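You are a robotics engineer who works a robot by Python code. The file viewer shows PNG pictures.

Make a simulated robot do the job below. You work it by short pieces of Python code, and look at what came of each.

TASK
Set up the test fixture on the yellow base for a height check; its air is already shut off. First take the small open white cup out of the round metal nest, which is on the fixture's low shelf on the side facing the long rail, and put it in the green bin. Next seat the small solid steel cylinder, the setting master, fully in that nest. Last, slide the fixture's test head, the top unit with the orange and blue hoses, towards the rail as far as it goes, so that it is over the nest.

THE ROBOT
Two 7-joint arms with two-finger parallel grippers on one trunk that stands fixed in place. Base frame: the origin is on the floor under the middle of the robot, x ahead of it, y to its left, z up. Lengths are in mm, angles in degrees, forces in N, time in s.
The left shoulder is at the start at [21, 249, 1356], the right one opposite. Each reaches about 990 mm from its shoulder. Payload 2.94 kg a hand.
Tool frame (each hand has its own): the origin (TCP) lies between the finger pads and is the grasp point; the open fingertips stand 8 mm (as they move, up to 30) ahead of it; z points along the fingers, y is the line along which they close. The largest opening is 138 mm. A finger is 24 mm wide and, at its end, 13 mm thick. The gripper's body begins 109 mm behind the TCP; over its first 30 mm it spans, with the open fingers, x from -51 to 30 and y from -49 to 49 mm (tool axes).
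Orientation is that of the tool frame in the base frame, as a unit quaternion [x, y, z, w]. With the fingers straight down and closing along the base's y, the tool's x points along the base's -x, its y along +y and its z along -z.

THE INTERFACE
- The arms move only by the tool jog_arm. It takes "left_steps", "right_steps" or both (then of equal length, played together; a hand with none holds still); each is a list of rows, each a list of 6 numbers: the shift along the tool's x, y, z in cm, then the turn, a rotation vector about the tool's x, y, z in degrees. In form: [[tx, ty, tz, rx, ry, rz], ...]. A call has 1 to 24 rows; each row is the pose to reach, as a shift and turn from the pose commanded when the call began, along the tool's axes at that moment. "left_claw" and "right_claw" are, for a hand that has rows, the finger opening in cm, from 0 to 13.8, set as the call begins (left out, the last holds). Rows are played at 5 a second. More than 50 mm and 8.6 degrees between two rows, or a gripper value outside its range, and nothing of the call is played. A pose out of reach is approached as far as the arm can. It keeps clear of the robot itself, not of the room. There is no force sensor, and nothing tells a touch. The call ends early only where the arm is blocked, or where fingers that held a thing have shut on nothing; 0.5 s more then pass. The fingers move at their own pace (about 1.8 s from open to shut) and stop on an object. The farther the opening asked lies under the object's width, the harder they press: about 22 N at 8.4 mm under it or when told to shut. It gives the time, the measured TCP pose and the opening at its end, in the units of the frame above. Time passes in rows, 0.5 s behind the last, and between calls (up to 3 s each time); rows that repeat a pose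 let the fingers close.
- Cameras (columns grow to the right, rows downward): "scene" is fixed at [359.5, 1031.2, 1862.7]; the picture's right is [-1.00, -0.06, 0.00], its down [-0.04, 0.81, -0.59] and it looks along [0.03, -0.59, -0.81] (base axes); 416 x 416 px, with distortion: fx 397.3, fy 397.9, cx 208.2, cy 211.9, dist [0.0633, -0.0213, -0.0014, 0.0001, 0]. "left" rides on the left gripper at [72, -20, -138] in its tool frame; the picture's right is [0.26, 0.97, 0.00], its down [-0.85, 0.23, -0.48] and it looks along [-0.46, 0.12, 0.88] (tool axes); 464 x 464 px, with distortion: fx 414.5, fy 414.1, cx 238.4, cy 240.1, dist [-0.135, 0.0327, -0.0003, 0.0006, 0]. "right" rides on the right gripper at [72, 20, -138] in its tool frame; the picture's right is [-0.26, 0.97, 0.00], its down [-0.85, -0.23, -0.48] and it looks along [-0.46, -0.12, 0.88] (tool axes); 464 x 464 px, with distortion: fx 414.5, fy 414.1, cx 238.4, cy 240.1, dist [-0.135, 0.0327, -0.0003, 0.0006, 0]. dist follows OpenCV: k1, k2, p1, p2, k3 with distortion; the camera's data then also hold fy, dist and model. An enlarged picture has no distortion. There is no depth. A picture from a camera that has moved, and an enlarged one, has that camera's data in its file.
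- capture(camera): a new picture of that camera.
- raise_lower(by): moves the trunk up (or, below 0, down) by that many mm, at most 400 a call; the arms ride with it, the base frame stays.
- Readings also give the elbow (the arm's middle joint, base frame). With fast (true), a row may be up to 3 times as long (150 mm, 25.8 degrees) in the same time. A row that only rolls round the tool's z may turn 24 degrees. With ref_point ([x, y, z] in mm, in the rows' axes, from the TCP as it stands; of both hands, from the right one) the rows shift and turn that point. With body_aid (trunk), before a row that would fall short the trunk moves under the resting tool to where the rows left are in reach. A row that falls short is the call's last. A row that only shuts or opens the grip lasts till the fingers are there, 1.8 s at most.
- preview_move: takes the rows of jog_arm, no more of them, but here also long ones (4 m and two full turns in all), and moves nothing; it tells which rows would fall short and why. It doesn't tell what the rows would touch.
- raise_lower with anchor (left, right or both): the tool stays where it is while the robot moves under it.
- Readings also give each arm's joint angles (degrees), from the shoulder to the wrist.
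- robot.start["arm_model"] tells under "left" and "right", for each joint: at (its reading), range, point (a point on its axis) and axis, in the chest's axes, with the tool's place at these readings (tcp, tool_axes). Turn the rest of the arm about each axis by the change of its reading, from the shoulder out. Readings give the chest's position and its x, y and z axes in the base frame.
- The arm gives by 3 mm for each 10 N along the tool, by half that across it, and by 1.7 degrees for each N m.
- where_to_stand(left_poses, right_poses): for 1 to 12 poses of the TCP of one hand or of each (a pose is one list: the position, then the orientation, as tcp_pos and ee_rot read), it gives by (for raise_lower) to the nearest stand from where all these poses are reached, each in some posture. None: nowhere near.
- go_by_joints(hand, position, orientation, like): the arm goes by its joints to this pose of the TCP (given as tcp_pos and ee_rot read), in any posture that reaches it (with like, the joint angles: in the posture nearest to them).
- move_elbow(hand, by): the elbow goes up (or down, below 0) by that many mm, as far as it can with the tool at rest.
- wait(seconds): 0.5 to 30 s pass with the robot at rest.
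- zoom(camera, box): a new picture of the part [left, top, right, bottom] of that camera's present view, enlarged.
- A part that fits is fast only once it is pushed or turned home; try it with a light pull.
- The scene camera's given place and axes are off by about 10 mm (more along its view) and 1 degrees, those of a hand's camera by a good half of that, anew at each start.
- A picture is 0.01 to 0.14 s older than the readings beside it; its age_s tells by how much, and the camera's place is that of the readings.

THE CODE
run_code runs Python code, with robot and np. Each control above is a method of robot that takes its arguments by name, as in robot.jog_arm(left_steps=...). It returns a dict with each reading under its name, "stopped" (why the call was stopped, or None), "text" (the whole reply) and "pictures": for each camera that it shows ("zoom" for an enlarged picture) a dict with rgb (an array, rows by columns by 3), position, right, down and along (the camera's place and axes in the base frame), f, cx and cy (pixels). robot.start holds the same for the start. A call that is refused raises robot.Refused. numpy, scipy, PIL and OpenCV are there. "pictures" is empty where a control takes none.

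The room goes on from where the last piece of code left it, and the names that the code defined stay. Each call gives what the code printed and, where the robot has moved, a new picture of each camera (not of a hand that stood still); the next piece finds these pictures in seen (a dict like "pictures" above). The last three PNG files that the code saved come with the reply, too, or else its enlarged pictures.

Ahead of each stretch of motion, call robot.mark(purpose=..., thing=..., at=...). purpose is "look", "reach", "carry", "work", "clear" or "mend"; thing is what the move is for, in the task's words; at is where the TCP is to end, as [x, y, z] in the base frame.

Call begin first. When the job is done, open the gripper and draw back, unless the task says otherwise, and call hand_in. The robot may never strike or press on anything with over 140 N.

Request:
begin()

```text
The code runs in /workdir/runs/start0.
time: 0.0
left_tcp_pos: [430.8, 546.5, 1418.6]
left_ee_rot: [-0.002, 1.0, 0.0, 0.0]
left_gripper_width: 137.9
left_joint angles: [-10.9, 129.9, 25.8, 88.6, 129.7, -99.6, 12.3]
left_elbow: [84.2, 528.2, 1596.5]
right_tcp_pos: [504.1, 78.5, 1454.0]
right_ee_rot: [0.0, 1.0, -0.001, -0.001]
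right_gripper_width: 137.7
right_joint angles: [125.4, 30.3, -72.5, 75.2, 124.8, -103.3, 77.6]
right_elbow: [343.5, -223.0, 1613.7]
trunk travel left (down, up): [-527.0, 207.0]
chest position: [5.8, 0.8, 1356.5]
chest axes: [[0.9999, 0.0002, -0.0137], [-0.0002, 1.0, -0.0004], [0.0137, 0.0004, 0.9999]]
at 0 s; pictures: scene, right, left
```

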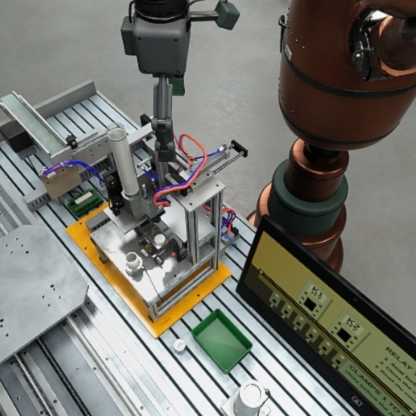

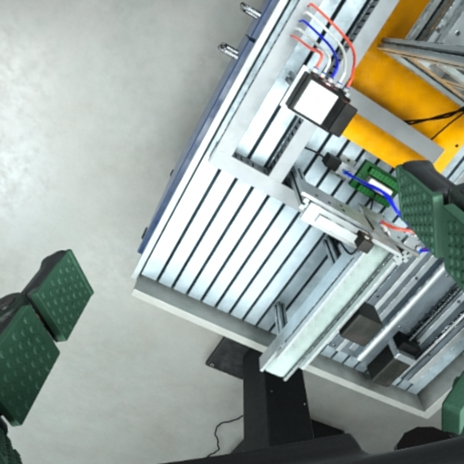

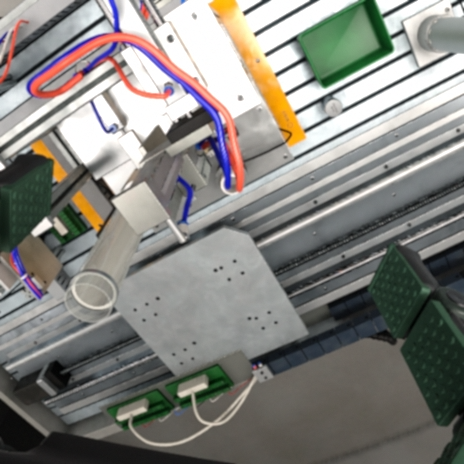

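```python
from PIL import Image
import cv2
S=robot.start
print(S.keys())
for k,v in S['pictures'].items():
    print(k,{a:(b if a!='rgb' else b.shape) for a,b in v.items()})
print(S['arm_model'])
def save(p,name):
    Image.fromarray(p['rgb']).save(name)
z=robot.zoom(camera='scene',box=[60,110,260,340])
print(z['text'])
p=z['pictures']['zoom'];print({a:(b if a!='rgb' else b.shape) for a,b in p.items()})
z2=robot.zoom(camera='scene',box=[100,190,200,290])
z3=robot.zoom(camera='scene',box=[160,295,260,395])
```

```text
dict_keys(['stopped', 'text', 'time', 'left_tcp_pos', 'left_ee_rot', 'left_gripper_width', 'left_joint angles', 'left_elbow', 'right_tcp_pos', 'right_ee_rot', 'right_gripper_width', 'right_joint angles', 'right_elbow', 'trunk travel left (down, up)', 'chest position', 'chest axes', 'pictures', 'arm_model'])
scene {'position': array([ 359.5, 1031.2, 1862.7]), 'right': array([-0.9985, -0.0551,  0.    ]), 'down': array([-0.0447,  0.8086, -0.5867]), 'along': array([ 0.0323, -0.5858, -0.8098]), 'f': 397.3, 'cx': 208.2, 'cy': 211.9, 'fy': 397.9, 'dist': array([ 0.0633, -0.0213, -0.0014,  0.0001,  0.    ]), 'model': 'radial', 'age_s': 0.105, 'rgb': (416, 416, 3)}
right {'position': array([ 431.3,   99.4, 1592.5]), 'right': array([ 0.2629,  0.9648, -0.0013]), 'down': array([ 0.8484, -0.2305,  0.4765]), 'along': array([ 0.4594, -0.1263, -0.8792]), 'f': 414.5, 'cx': 238.4, 'cy': 240.1, 'fy': 414.1, 'dist': array([-0.135 ,  0.0327, -0.0003,  0.0006,  0.    ]), 'model': 'radial', 'age_s': 0.038, 'rgb': (464, 464, 3)}
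left {'position': array([ 359.4,  526.2, 1556.6]), 'right': array([-2.633e-01,  9.647e-01, -1.000e-04]), 'down': array([0.8481, 0.2315, 0.4764]), 'along': array([ 0.4597,  0.1254, -0.8792]), 'f': 414.5, 'cx': 238.4, 'cy': 240.1, 'fy': 414.1, 'dist': array([-0.135 ,  0.0327, -0.0003,  0.0006,  0.    ]), 'model': 'radial', 'age_s': 0.03, 'rgb': (464, 464, 3)}
{'left': {'at': [-10.9, 129.93, 25.82, 88.63, 129.72, -99.56, 12.28], 'range': [[-66.0, 170.0], [-23.0, 147.0], [-147.0, 147.0], [2.0, 144.0], [-164.0, 164.0], [-115.0, 115.0], [-172.0, 172.0]], 'point': [[19.7, 174.4, 0.2], [15.5, 248.2, 0.6], [23.7, 334.6, 72.0], [73.3, 528.8, 243.8], [181.2, 530.2, 283.6], [420.9, 545.2, 326.1], [421.7, 545.2, 271.1]], 'axis': [[0.0001, -0.9552, -0.2959], [0.982, 0.056, -0.1804], [-0.073, -0.7687, -0.6355], [0.2709, 0.598, -0.7544], [-0.9613, 0.2088, -0.1797], [-0.2116, -0.9774, -0.0036], [-0.0143, -0.0006, 0.9999]], 'slides': [False, False, False, False, False, False, False], 'tcp': [424.6, 545.3, 69.1], 'tool_axes': [[-0.9999, -0.0011, -0.0143], [-0.0011, 1.0, 0.0005], [0.0143, 0.0006, -0.9999]]}, 'right': {'at': [125.44, 30.34, -72.52, 75.16, 124.81, -103.26, 77.6], 'range': [[-66.0, 170.0], [-23.0, 147.0], [-147.0, 147.0], [2.0, 144.0], [-164.0, 164.0], [-115.0, 115.0], [-172.0, 172.0]], 'point': [[19.7, -175.5, 0.1], [37.5, -239.2, 33.0], [126.6, -244.9, 101.2], [334.5, -226.6, 262.7], [381.6, -131.2, 306.4], [493.9, 78.2, 362.0], [494.6, 78.2, 307.0]], 'axis': [[-0.0001, -0.9555, 0.2951], [0.58, -0.2405, -0.7783], [0.7932, -0.0508, 0.6068], [-0.6089, -0.0618, 0.7908], [0.2058, 0.9505, 0.2327], [0.9766, -0.2147, 0.0133], [0.0137, 0.0005, -0.9999]], 'slides': [False, False, False, False, False, False, False], 'tcp': [497.4, 78.3, 105.0], 'tool_axes': [[-0.9999, -0.0001, -0.0137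], [-0.0001, 1.0, 0.0005], [0.0137, 0.0005, -0.9999]]}}
1.82 times; it has an f, cx and cy of its own
{'position': array([ 359.5, 1031.2, 1862.7]), 'right': array([-0.9985, -0.0551,  0.    ]), 'down': array([-0.0447,  0.8086, -0.5867]), 'along': array([ 0.0323, -0.5858, -0.8098]), 'f': 724.1, 'cx': 294.7, 'cy': 184.1, 'age_s': 0.105, 'rgb': (416, 416, 3)}
at 0 s; pictures: 002_zoom.png, 003_zoom.png, 004_zoom.png
```

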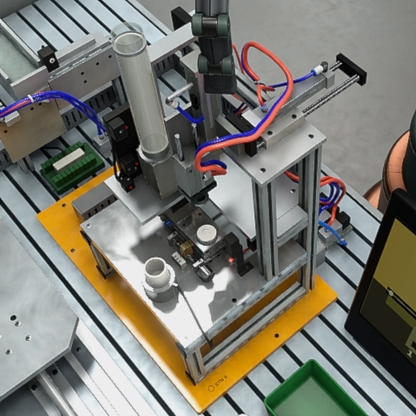

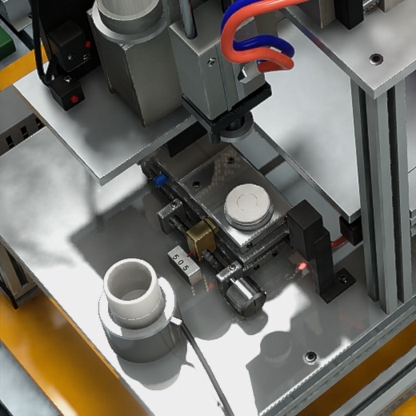

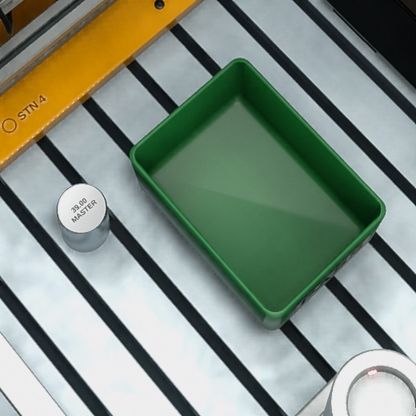

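```python
Z={}
def zm(cam,box,name=None):
    p=robot.zoom(camera=cam,box=box)['pictures']['zoom']
    if name: Z[name]=p
    return p
zm('scene',[140,115,255,230],'s_head')
zm('left',[20,0,320,300],'l_a')
zm('left',[270,0,420,150],'l_b')
```

```text
at 0 s; pictures: 005_zoom.png, 006_zoom.png, 007_zoom.png
```

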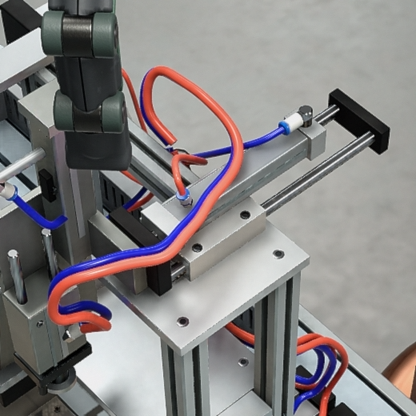

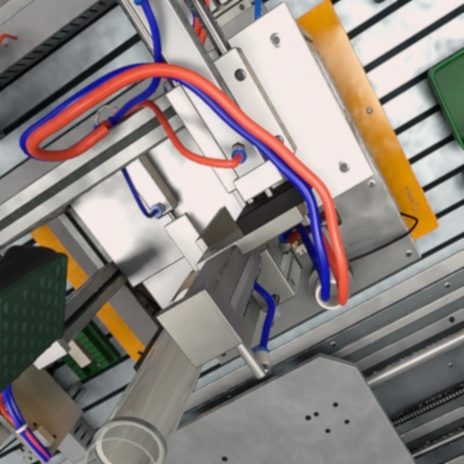

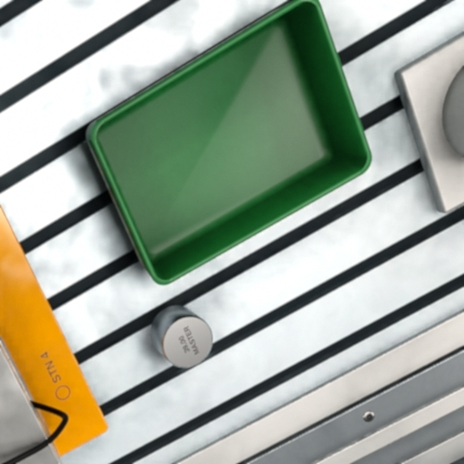

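```python
from scipy.spatial.transform import Rotation as R
def ray(p,uv):
    uv=np.array(uv,float)
    if 'dist' in p and p['dist'] is not None:
        K=np.array([[p['f'],0,p['cx']],[0,p.get('fy',p['f']),p['cy']],[0,0,1]])
        x,y=cv2.undistortPoints(uv.reshape(1,1,2),K,np.array(p['dist'])).ravel()
    else:
        x=(uv[0]-p['cx'])/p['f'];y=(uv[1]-p['cy'])/p.get('fy',p['f'])
    d=x*np.array(p['right'])+y*np.array(p['down'])+np.array(p['along'])
    return np.array(p['position'],float),d/np.linalg.norm(d)
def proj(p,X):
    X=np.atleast_2d(X).astype(float)-p['position']
    c=np.stack([X@p['right'],X@p['down'],X@p['along']],1)
    K=np.array([[p['f'],0,p['cx']],[0,p.get('fy',p['f']),p['cy']],[0,0,1]])
    d=np.array(p['dist']) if 'dist' in p else np.zeros(5)
    return cv2.projectPoints(c,np.zeros(3),np.zeros(3),K,d)[0].reshape(-1,2)
def tri(*obs):
    A=np.zeros((3,3));b=np.zeros(3);rs=[]
    for p,uv in obs:
        o,d=ray(p,uv);M=np.eye(3)-np.outer(d,d);A+=M;b+=M@o;rs.append((o,M))
    X=np.linalg.solve(A,b)
    return X.round(1),[round(float(np.linalg.norm(M@(X-o))),1) for o,M in rs]
def onz(p,uv,z):
    o,d=ray(p,uv);return (o+d*(z-o[2])/d[2]).round(1)
def show(p,name,s=2,grid=True,pts=None):
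    im=cv2.resize(p['rgb'],None,fx=s,fy=s,interpolation=cv2.INTER_CUBIC).copy()
    if grid:
        for u in range(0,p['rgb'].shape[1],50):
            x=int((u+.5)*s)
            for v in range(0,p['rgb'].shape[0],50):
                y=int((v+.5)*s);cv2.drawMarker(im,(x,y),(255,0,255),cv2.MARKER_CROSS,7,1)
            cv2.putText(im,str(u),(x+2,12),0,0.4,(255,0,255),1);cv2.putText(im,str(u),(2,x-2),0,0.4,(255,0,255),1)
    if pts is not None:
        for u,v in proj(p,pts):
            cv2.circle(im,(int(round((u+.5)*s-.5)),int(round((v+.5)*s-.5))),1,(255,0,0),-1)
    Image.fromarray(im).save(name)
zm('scene',[160,295,260,395],'s_b');zm('scene',[100,190,200,290],'s_n');zm('scene',[60,110,260,340],'s_all')
print('master',tri((Z['s_b'],(82,207)),(Z['l_b'],(187,342))))
print('yellow corner',tri((Z['s_all'],(201,412)),(Z['l_b'],(107,429))))
print('bin c1',tri((Z['s_b'],(132,153)),(Z['l_b'],(160,282))))
print('bin c2',tri((Z['s_b'],(241,60)),(Z['l_b'],(88,130))))
print('bin c3',tri((Z['s_b'],(274,317)),(Z['l_b'],(370,163))))
show(zm('left',[130,60,280,210],'l_n'),'a.png')
show(zm('scene',[100,115,200,235],'s_h2'),'b.png')
show(Z['s_head'],'c.png')
```

```text
master (array([446. , 714.9, 850. ]), [3.1, 3.1])
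yellow corner (array([511.7, 692.6, 823.2]), [1.9, 1.9])
bin c1 (array([417.6, 684.4, 862.9]), [3.0, 3.0])
bin c2 (array([354.3, 619.6, 860.2]), [2.1, 2.1])
bin c3 (array([328.8, 774.3, 858.3]), [2.0, 2.0])
at 0 s; pictures: a.png, b.png, c.png
```

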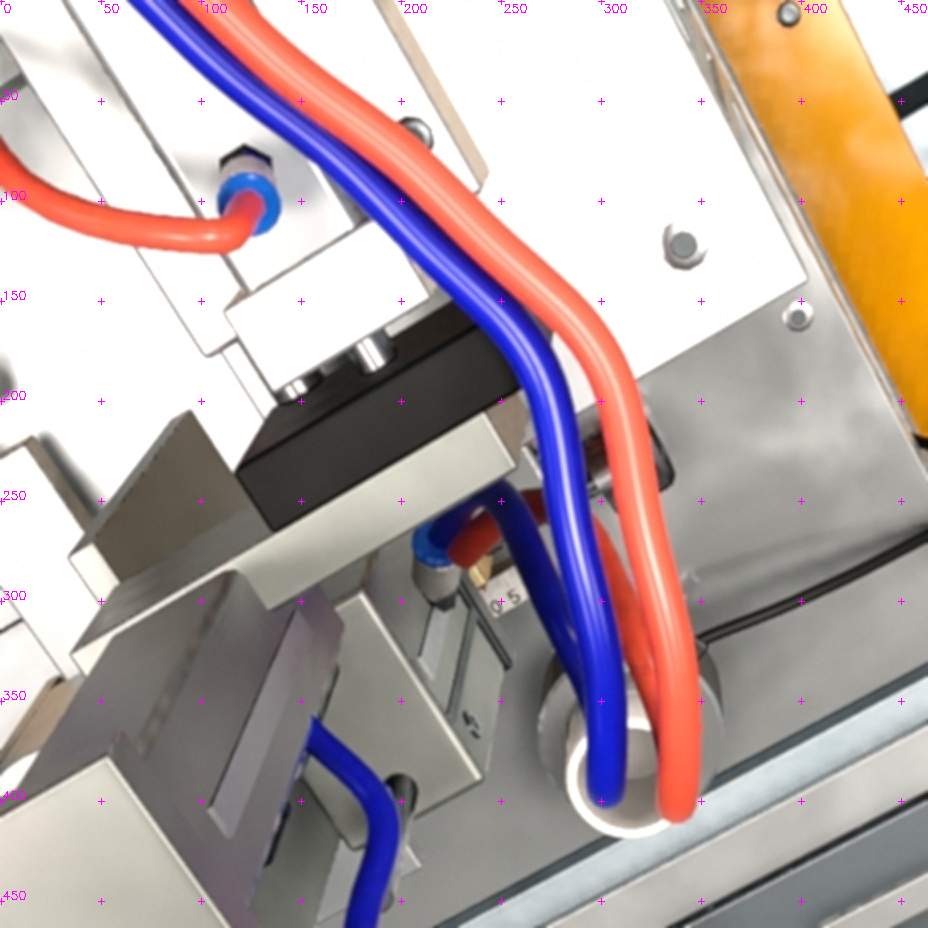

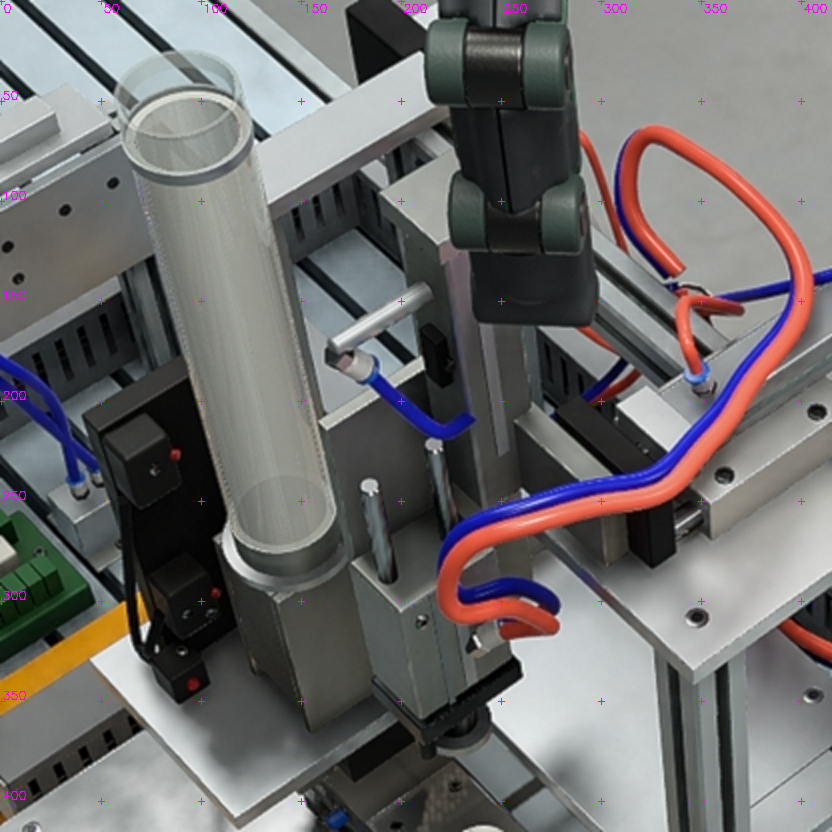

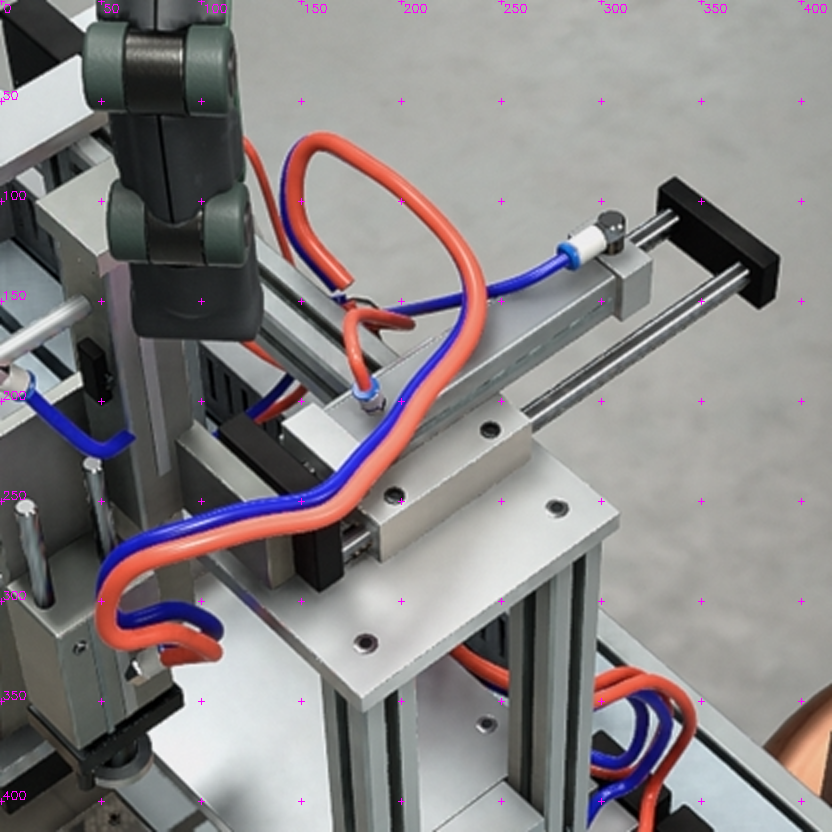

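```python
print('cup',tri((Z['s_n'],(131,281)),(Z['l_n'],(315,388))))
print('top plate corner front',tri((Z['s_head'],(182,349)),(Z['l_n'],(402,139))))
print('top plate screw front',tri((Z['s_head'],(182.5,321)),(Z['l_n'],(341,122))))
print('top plate screw back',tri((Z['s_head'],(278,253.5)),(Z['l_a'],(276,39))))
print('block screw back',tri((Z['s_head'],(245,214)),(Z['l_a'],(239,74))))
print('shelf screw',tri((Z['s_n'],(310,357)),(Z['l_n'],(398,158))))
print('tube top',tri((Z['s_h2'],(89,47)),(Z['l_a'],(113,457))))
print('column top',tri((Z['s_h2'],(190,96)),(Z['l_a'],(157,317))))
print('column top2',tri((Z['s_h2'],(220,125)),(Z['l_a'],(188,372))))
print('head block corner',tri((Z['s_h2'],(200,304)),(Z['l_n'],(240,388))))
print('hose front',tri((Z['s_h2'],(222,292)),(Z['l_n'],(338,402))))
print('fitting',tri((Z['s_head'],(183,196)),(Z['l_n'],(124,101))))
show(zm('left',[60,140,220,330],'l_c'),'a.png')
show(zm('left',[80,0,230,150],'l_d'),'b.png')
show(zm('right',[250,0,464,214],'r_a'),'c.png')
```

```text
cup (array([ 564.2,  569.9, 1020.5]), [5.7, 5.7])
top plate corner front (array([ 417.4,  559.5, 1207.2]), [4.5, 4.5])
top plate screw front (array([ 417.8,  542. , 1210. ]), [5.1, 5.1])
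top plate screw back (array([ 366.5,  493.4, 1216.2]), [4.3, 4.3])
block screw back (array([ 385.9,  480.9, 1234.9]), [4.8, 4.8])
shelf screw (array([463.4, 583.4, 964.5]), [4.6, 4.6])
tube top (array([ 564.5,  460.6, 1324.5]), [9.3, 9.3])
column top (array([ 504.8,  466.1, 1294.6]), [14.1, 14.1])
column top2 (array([ 497.7,  494.2, 1315.1]), [4.9, 4.9])
head block corner (array([ 508.1,  532.5, 1192. ]), [6.9, 6.9])
hose front (array([ 486.1,  558.8, 1239.7]), [6.5, 6.5])
fitting (array([ 419.7,  489.9, 1257. ]), [5.5, 5.5])
at 0 s; pictures: a.png, b.png, c.png
```

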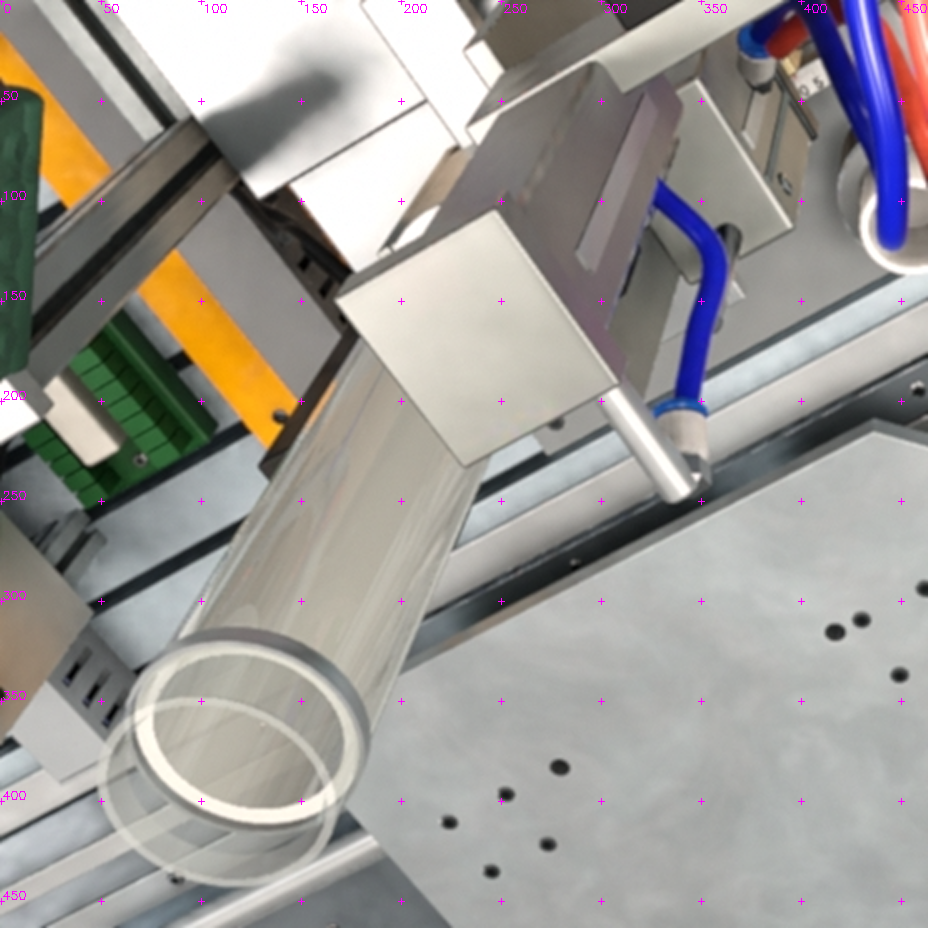

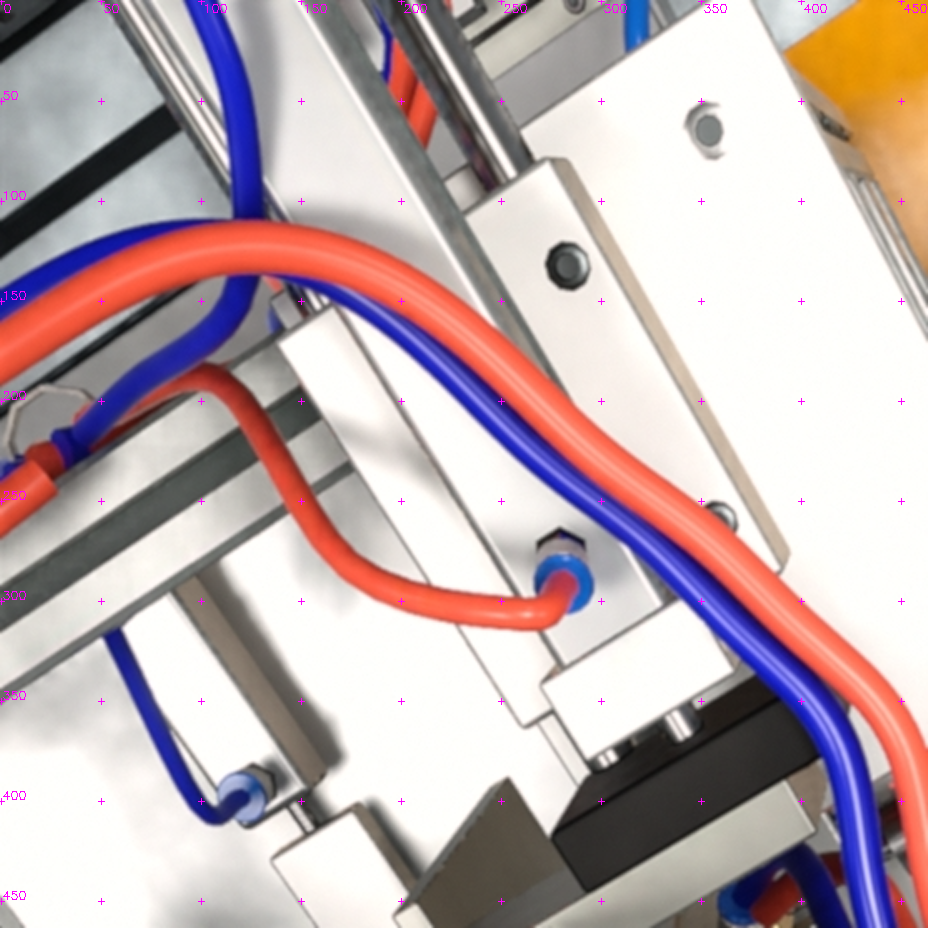

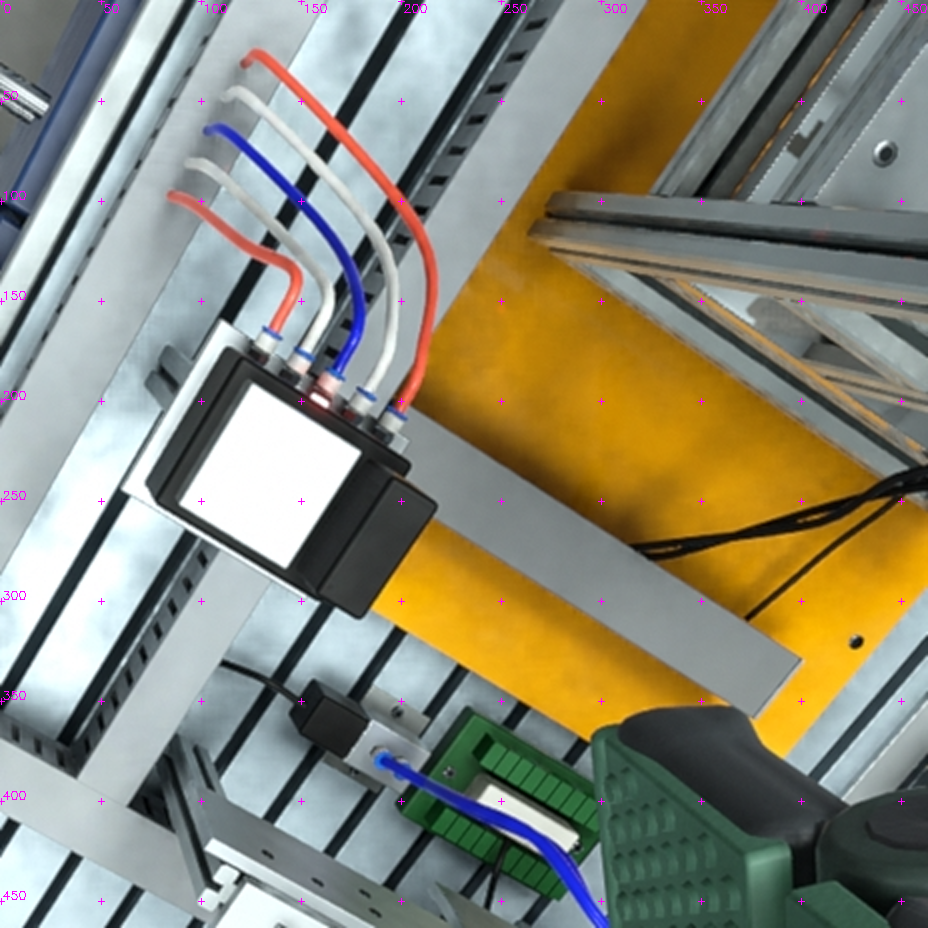

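```python
show(zm('scene',[208,208,416,416],'s_m'),'a.png')
show(zm('scene',[90,0,270,180],'s_g'),'b.png')
show(zm('left',[344,0,464,120],'l_p'),'c.png')
```

```text
at 0 s; pictures: a.png, b.png, c.png
```

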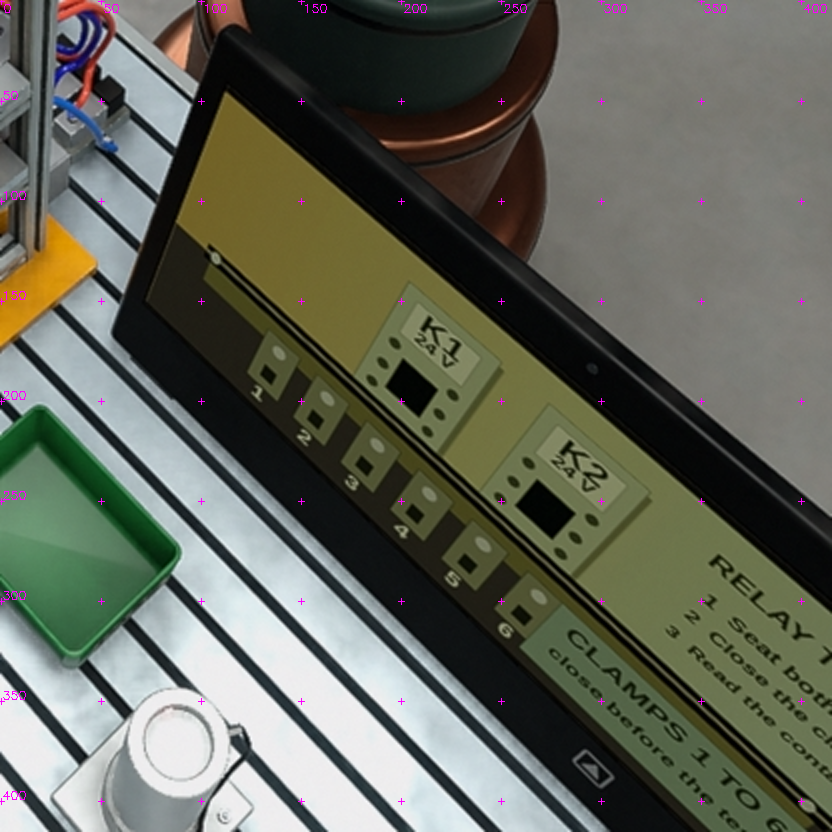

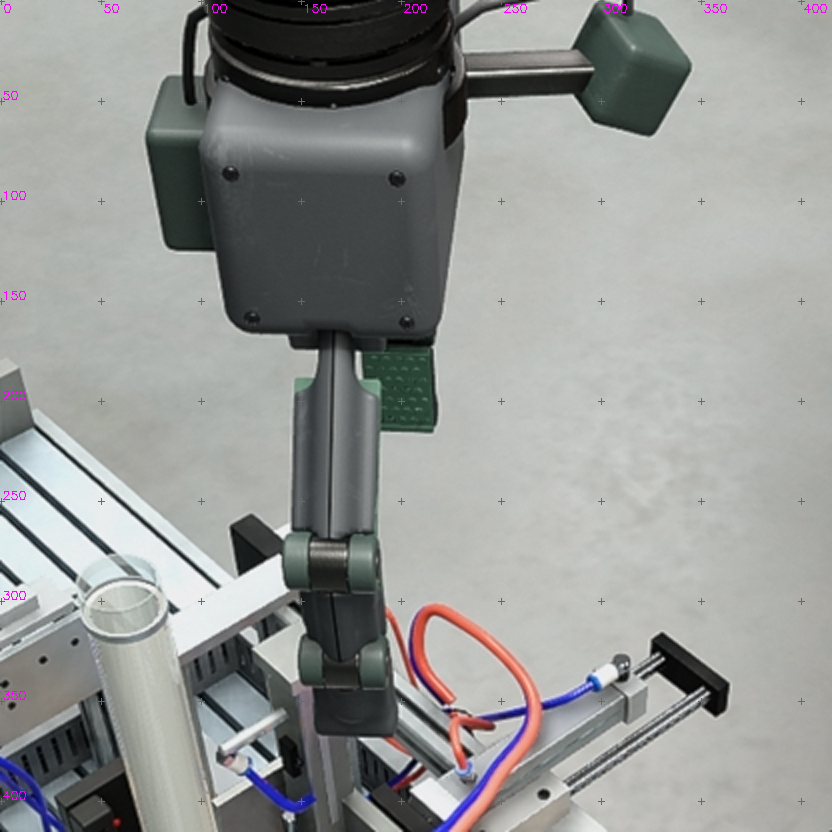

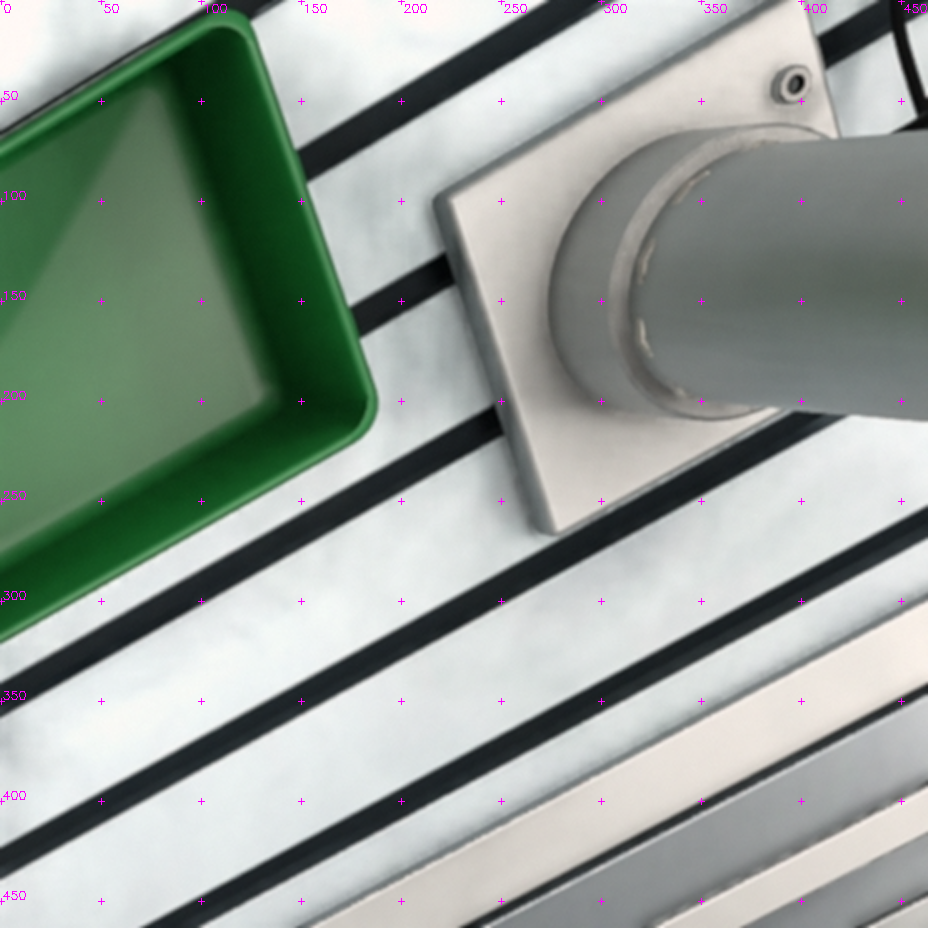

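```python
print('pole base corner',tri((Z['s_m'],(27,398)),(Z['l_p'],(277,265))))
print('pole screw',tri((Z['s_m'],(112,408)),(Z['l_p'],(397,42))))
print('pole base centre',onz(Z['l_p'],(345,142),822))
for z in (900,1000,1100,1200,1300): print(z,'pole top',onz(Z['s_m'],(89,370),z))
for z in (850,900,950,1000,1050,1100): print(z,'mon bottom',onz(Z['s_m'],(57,167),z),onz(Z['s_m'],(300,415),z))
for z in (1100,1150,1200,1250,1300,1350): print(z,'mon top',onz(Z['s_m'],(113,14),z),onz(Z['s_m'],(415,265),z))
for z in (1220,1240): print(z,'rear plate',onz(Z['s_head'],(337,89),z),onz(Z['s_head'],(389,128),z))
print('yellow',[onz(Z['s_all'],q,823) for q in [(201,412),(337,297),(37,214)]])
show(zm('scene',[210,346,280,416],'s_p'),'a.png')
show(zm('scene',[108,236,158,286],'s_cup'),'b.png')
show(zm('scene',[160,325,200,365],'s_mas'),'c.png')
```

```text
pole base corner (array([337.4, 843.6, 815.2]), [1.0, 1.0])
pole screw (array([237.9, 849.8, 820.7]), [0.6, 0.6])
pole base centre [280.1 846.3 822. ]
900 pole top [272.3 826.5 900. ]
1000 pole top [ 281.3  847.8 1000. ]
1100 pole top [ 290.4  869.1 1100. ]
1200 pole top [ 299.5  890.3 1200. ]
1300 pole top [ 308.5  911.6 1300. ]
850 mon bottom [308.8 561.  850. ] [ 28.8 850.4 850. ]
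900 mon bottom [311.3 584.2 900. ] [ 45.1 859.3 900. ]
950 mon bottom [313.8 607.4 950. ] [ 61.4 868.3 950. ]
1000 mon bottom [ 316.3  630.6 1000. ] [  77.8  877.2 1000. ]
1050 mon bottom [ 318.8  653.9 1050. ] [  94.1  886.1 1050. ]
1100 mon bottom [ 321.3  677.1 1100. ] [ 110.4  895.  1100. ]
1100 mon top [ 259.   481.2 1100. ] [ -19.5  758.9 1100. ]
1150 mon top [ 265.6  517.2 1150. ] [   5.3  776.8 1150. ]
1200 mon top [ 272.2  553.3 1200. ] [  30.2  794.6 1200. ]
1250 mon top [ 278.8  589.3 1250. ] [  55.   812.5 1250. ]
1300 mon top [ 285.4  625.4 1300. ] [  79.9  830.3 1300. ]
1350 mon top [ 292.   661.5 1350. ] [ 104.7  848.2 1350. ]
1220 rear plate [ 339.   359.2 1220. ] [ 306.1  391.8 1220. ]
1240 rear plate [ 339.7  380.1 1240. ] [ 307.8  411.7 1240. ]
yellow [array([513.6, 692.3, 823. ]), array([321.4, 497.2, 823. ]), array([840.5, 367. , 823. ])]
at 0 s; pictures: a.png, b.png, c.png
```

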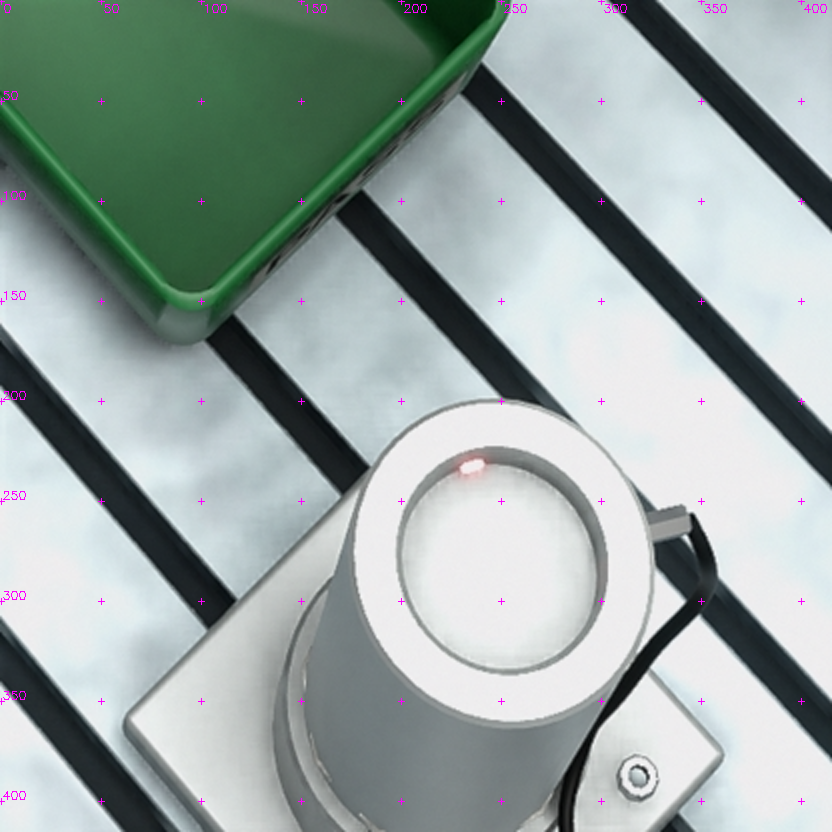

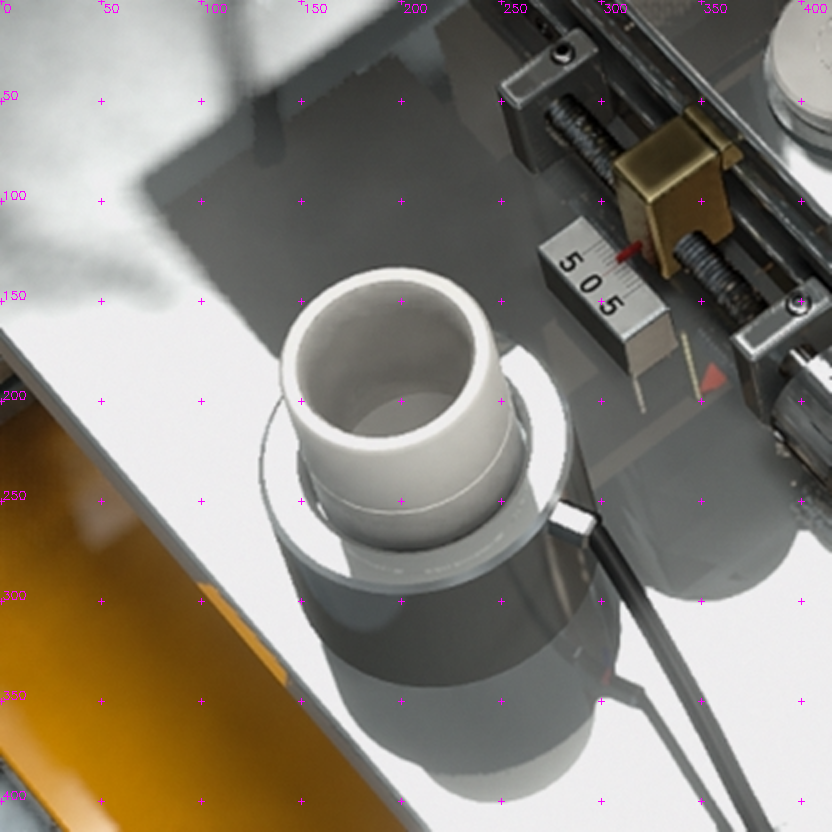

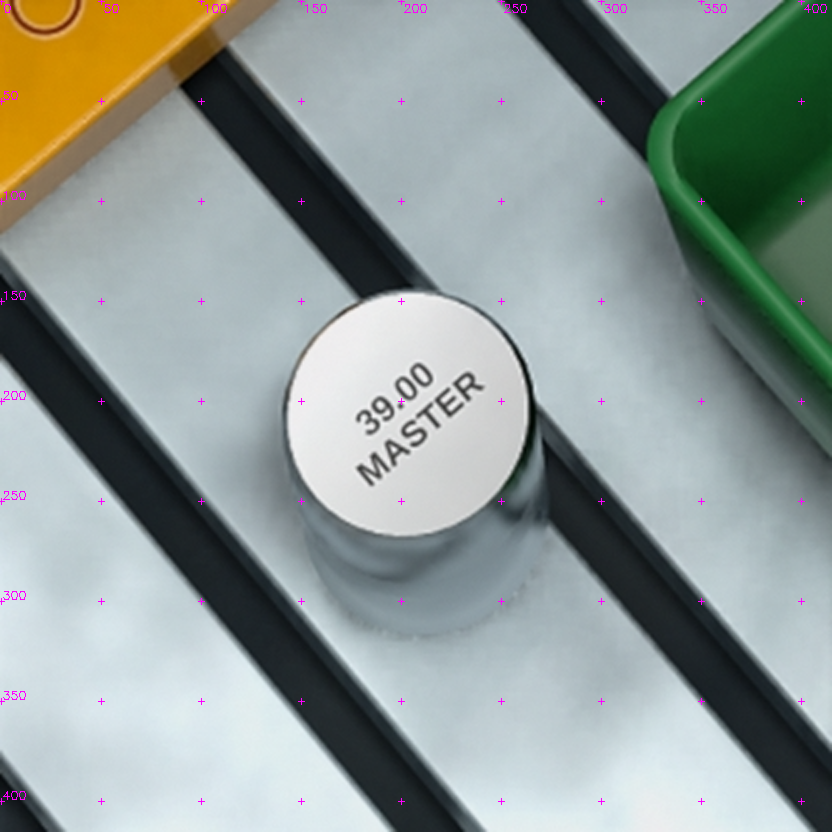

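```python
AM=S['arm_model']
def fk(q,hand='left',chest=None):
    m=AM[hand];P=np.array(m['point']);A=np.array(m['axis']);A/=np.linalg.norm(A,axis=1)[:,None]
    Rm=np.eye(3);t=np.zeros(3);pts=[];axs=[]
    for i in range(7):
        pts.append(Rm@P[i]+t);axs.append(Rm@A[i])
        Ri=R.from_rotvec(A[i]*np.radians(q[i]-m['at'][i])).as_matrix()
        t=t+Rm@(P[i]-Ri@P[i]);Rm=Rm@Ri
    tcp=Rm@np.array(m['tcp'])+t;T=Rm@np.array(m['tool_axes']).T
    if chest is None: chest=(np.array(cur['chest position']),np.array(cur['chest axes']).T)
    c,C=chest
    return C@tcp+c,C@T,np.array(pts)@C.T+c,np.array(axs)@C.T
cur=S
print(fk(S['left_joint angles']))
U=np.array([np.sqrt(.5),np.sqrt(.5),0]);V=np.array([-np.sqrt(.5),np.sqrt(.5),0]);W=np.array([0,0,1.])
O=np.array([564,570,0.])
def F(u,v,z): return O+u*U+v*V+z*W
def toF(X): X=np.array(X)-O; return np.stack([X@U,X@V,X@W],-1).round(1)
def ori(tilt,yaw):
    # wrist leans towards direction d (yaw from +V towards +U); camera on the upper side
    d=np.cos(np.radians(yaw))*V+np.sin(np.radians(yaw))*U
    t=np.radians(tilt)
    z=-(np.sin(t)*d+np.cos(t)*W);x=-np.cos(t)*d+np.sin(t)*W
    return R.from_matrix(np.stack([x,np.cross(z,x),z],1))
def rel(p0,r0,p,r):
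    return list(r0.inv().apply(np.array(p)-p0)/10)+list((r0.inv()*r).as_rotvec(degrees=True))
p0=np.array(S['left_tcp_pos']);r0=R.from_quat(S['left_ee_rot'])
rows=[rel(p0,r0,F(-20,110,1330),ori(10,20)),rel(p0,r0,F(20,60,1120),ori(30,20)),rel(p0,r0,F(0,0,1008),ori(30,20))]
r=robot.preview_move(left_steps=rows);print(r)
for t,y in [(0,0),(20,0),(30,0),(30,20),(30,40)]:
    print(t,y,robot.where_to_stand(left_poses=[list(F(19,186,838))+list(ori(t,y).as_quat())])['text'])
show(zm('scene',[215,250,295,330]),'a.png')
show(zm('scene',[200,180,300,280]),'b.png')
show(zm('scene',[216,0,416,200]),'c.png')
```

```text
(array([ 431.00326412,  546.61441264, 1419.44525067]), array([[-9.99993776e-01, -2.42027566e-03,  6.37728412e-05],
       [-2.43301704e-03,  9.99997888e-01,  6.62886971e-05],
       [-6.33468592e-05, -2.09661864e-05, -9.99996356e-01]]), array([[  25.46589   ,  175.20402   , 1356.36033   ],
       [  21.25703   ,  249.00334   , 1356.78831   ],
       [  30.40624231,  335.47099492, 1427.99020604],
       [  82.29425407,  529.8492029 , 1598.9092899 ],
       [ 190.72454467,  531.38854512, 1637.23359932],
       [ 430.96228261,  546.6515623 , 1676.47033677],
       [ 430.97924265,  546.62221836, 1621.46486331]]), array([[-3.76286800e-03, -9.55335603e-01, -2.95495040e-01],
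       [ 9.79417083e-01,  5.61241233e-02, -1.93857357e-01],
       [-8.14449910e-02, -7.69267963e-01, -6.33708654e-01],
       [ 2.60029479e-01,  5.97436129e-01, -7.58584988e-01],
       [-9.63851213e-01,  2.07739919e-01, -1.66797115e-01],
       [-2.10661720e-01, -9.77559989e-01, -6.28547153e-05],
       [-6.37726862e-05, -6.62885360e-05,  9.99993926e-01]]))
{'stopped': None, 'text': 'left hand would fall short: row 2, 3 (row 2: joint 1, 5 at its end (1 is at the shoulder); short by 50.0 mm and 6.0 degrees; another posture of the arm reaches the last pose; with body_aid the robot looks for a place from which the rows are in reach)', 'left hand would fall short': 'row 2, 3 (row 2: joint 1, 5 at its end (1 is at the shoulder); short by 50.0 mm and 6.0 degrees; another posture of the arm reaches the last pose; with body_aid the robot looks for a place from which the rows are in reach)', 'pictures': {}}
0 0 by: -300.0
20 0 by: -300.0
30 0 by: -400.0
30 20 by: -400.0
30 40 by: -400.0
at 0 s; pictures: scene, a.png, b.png, c.png
```

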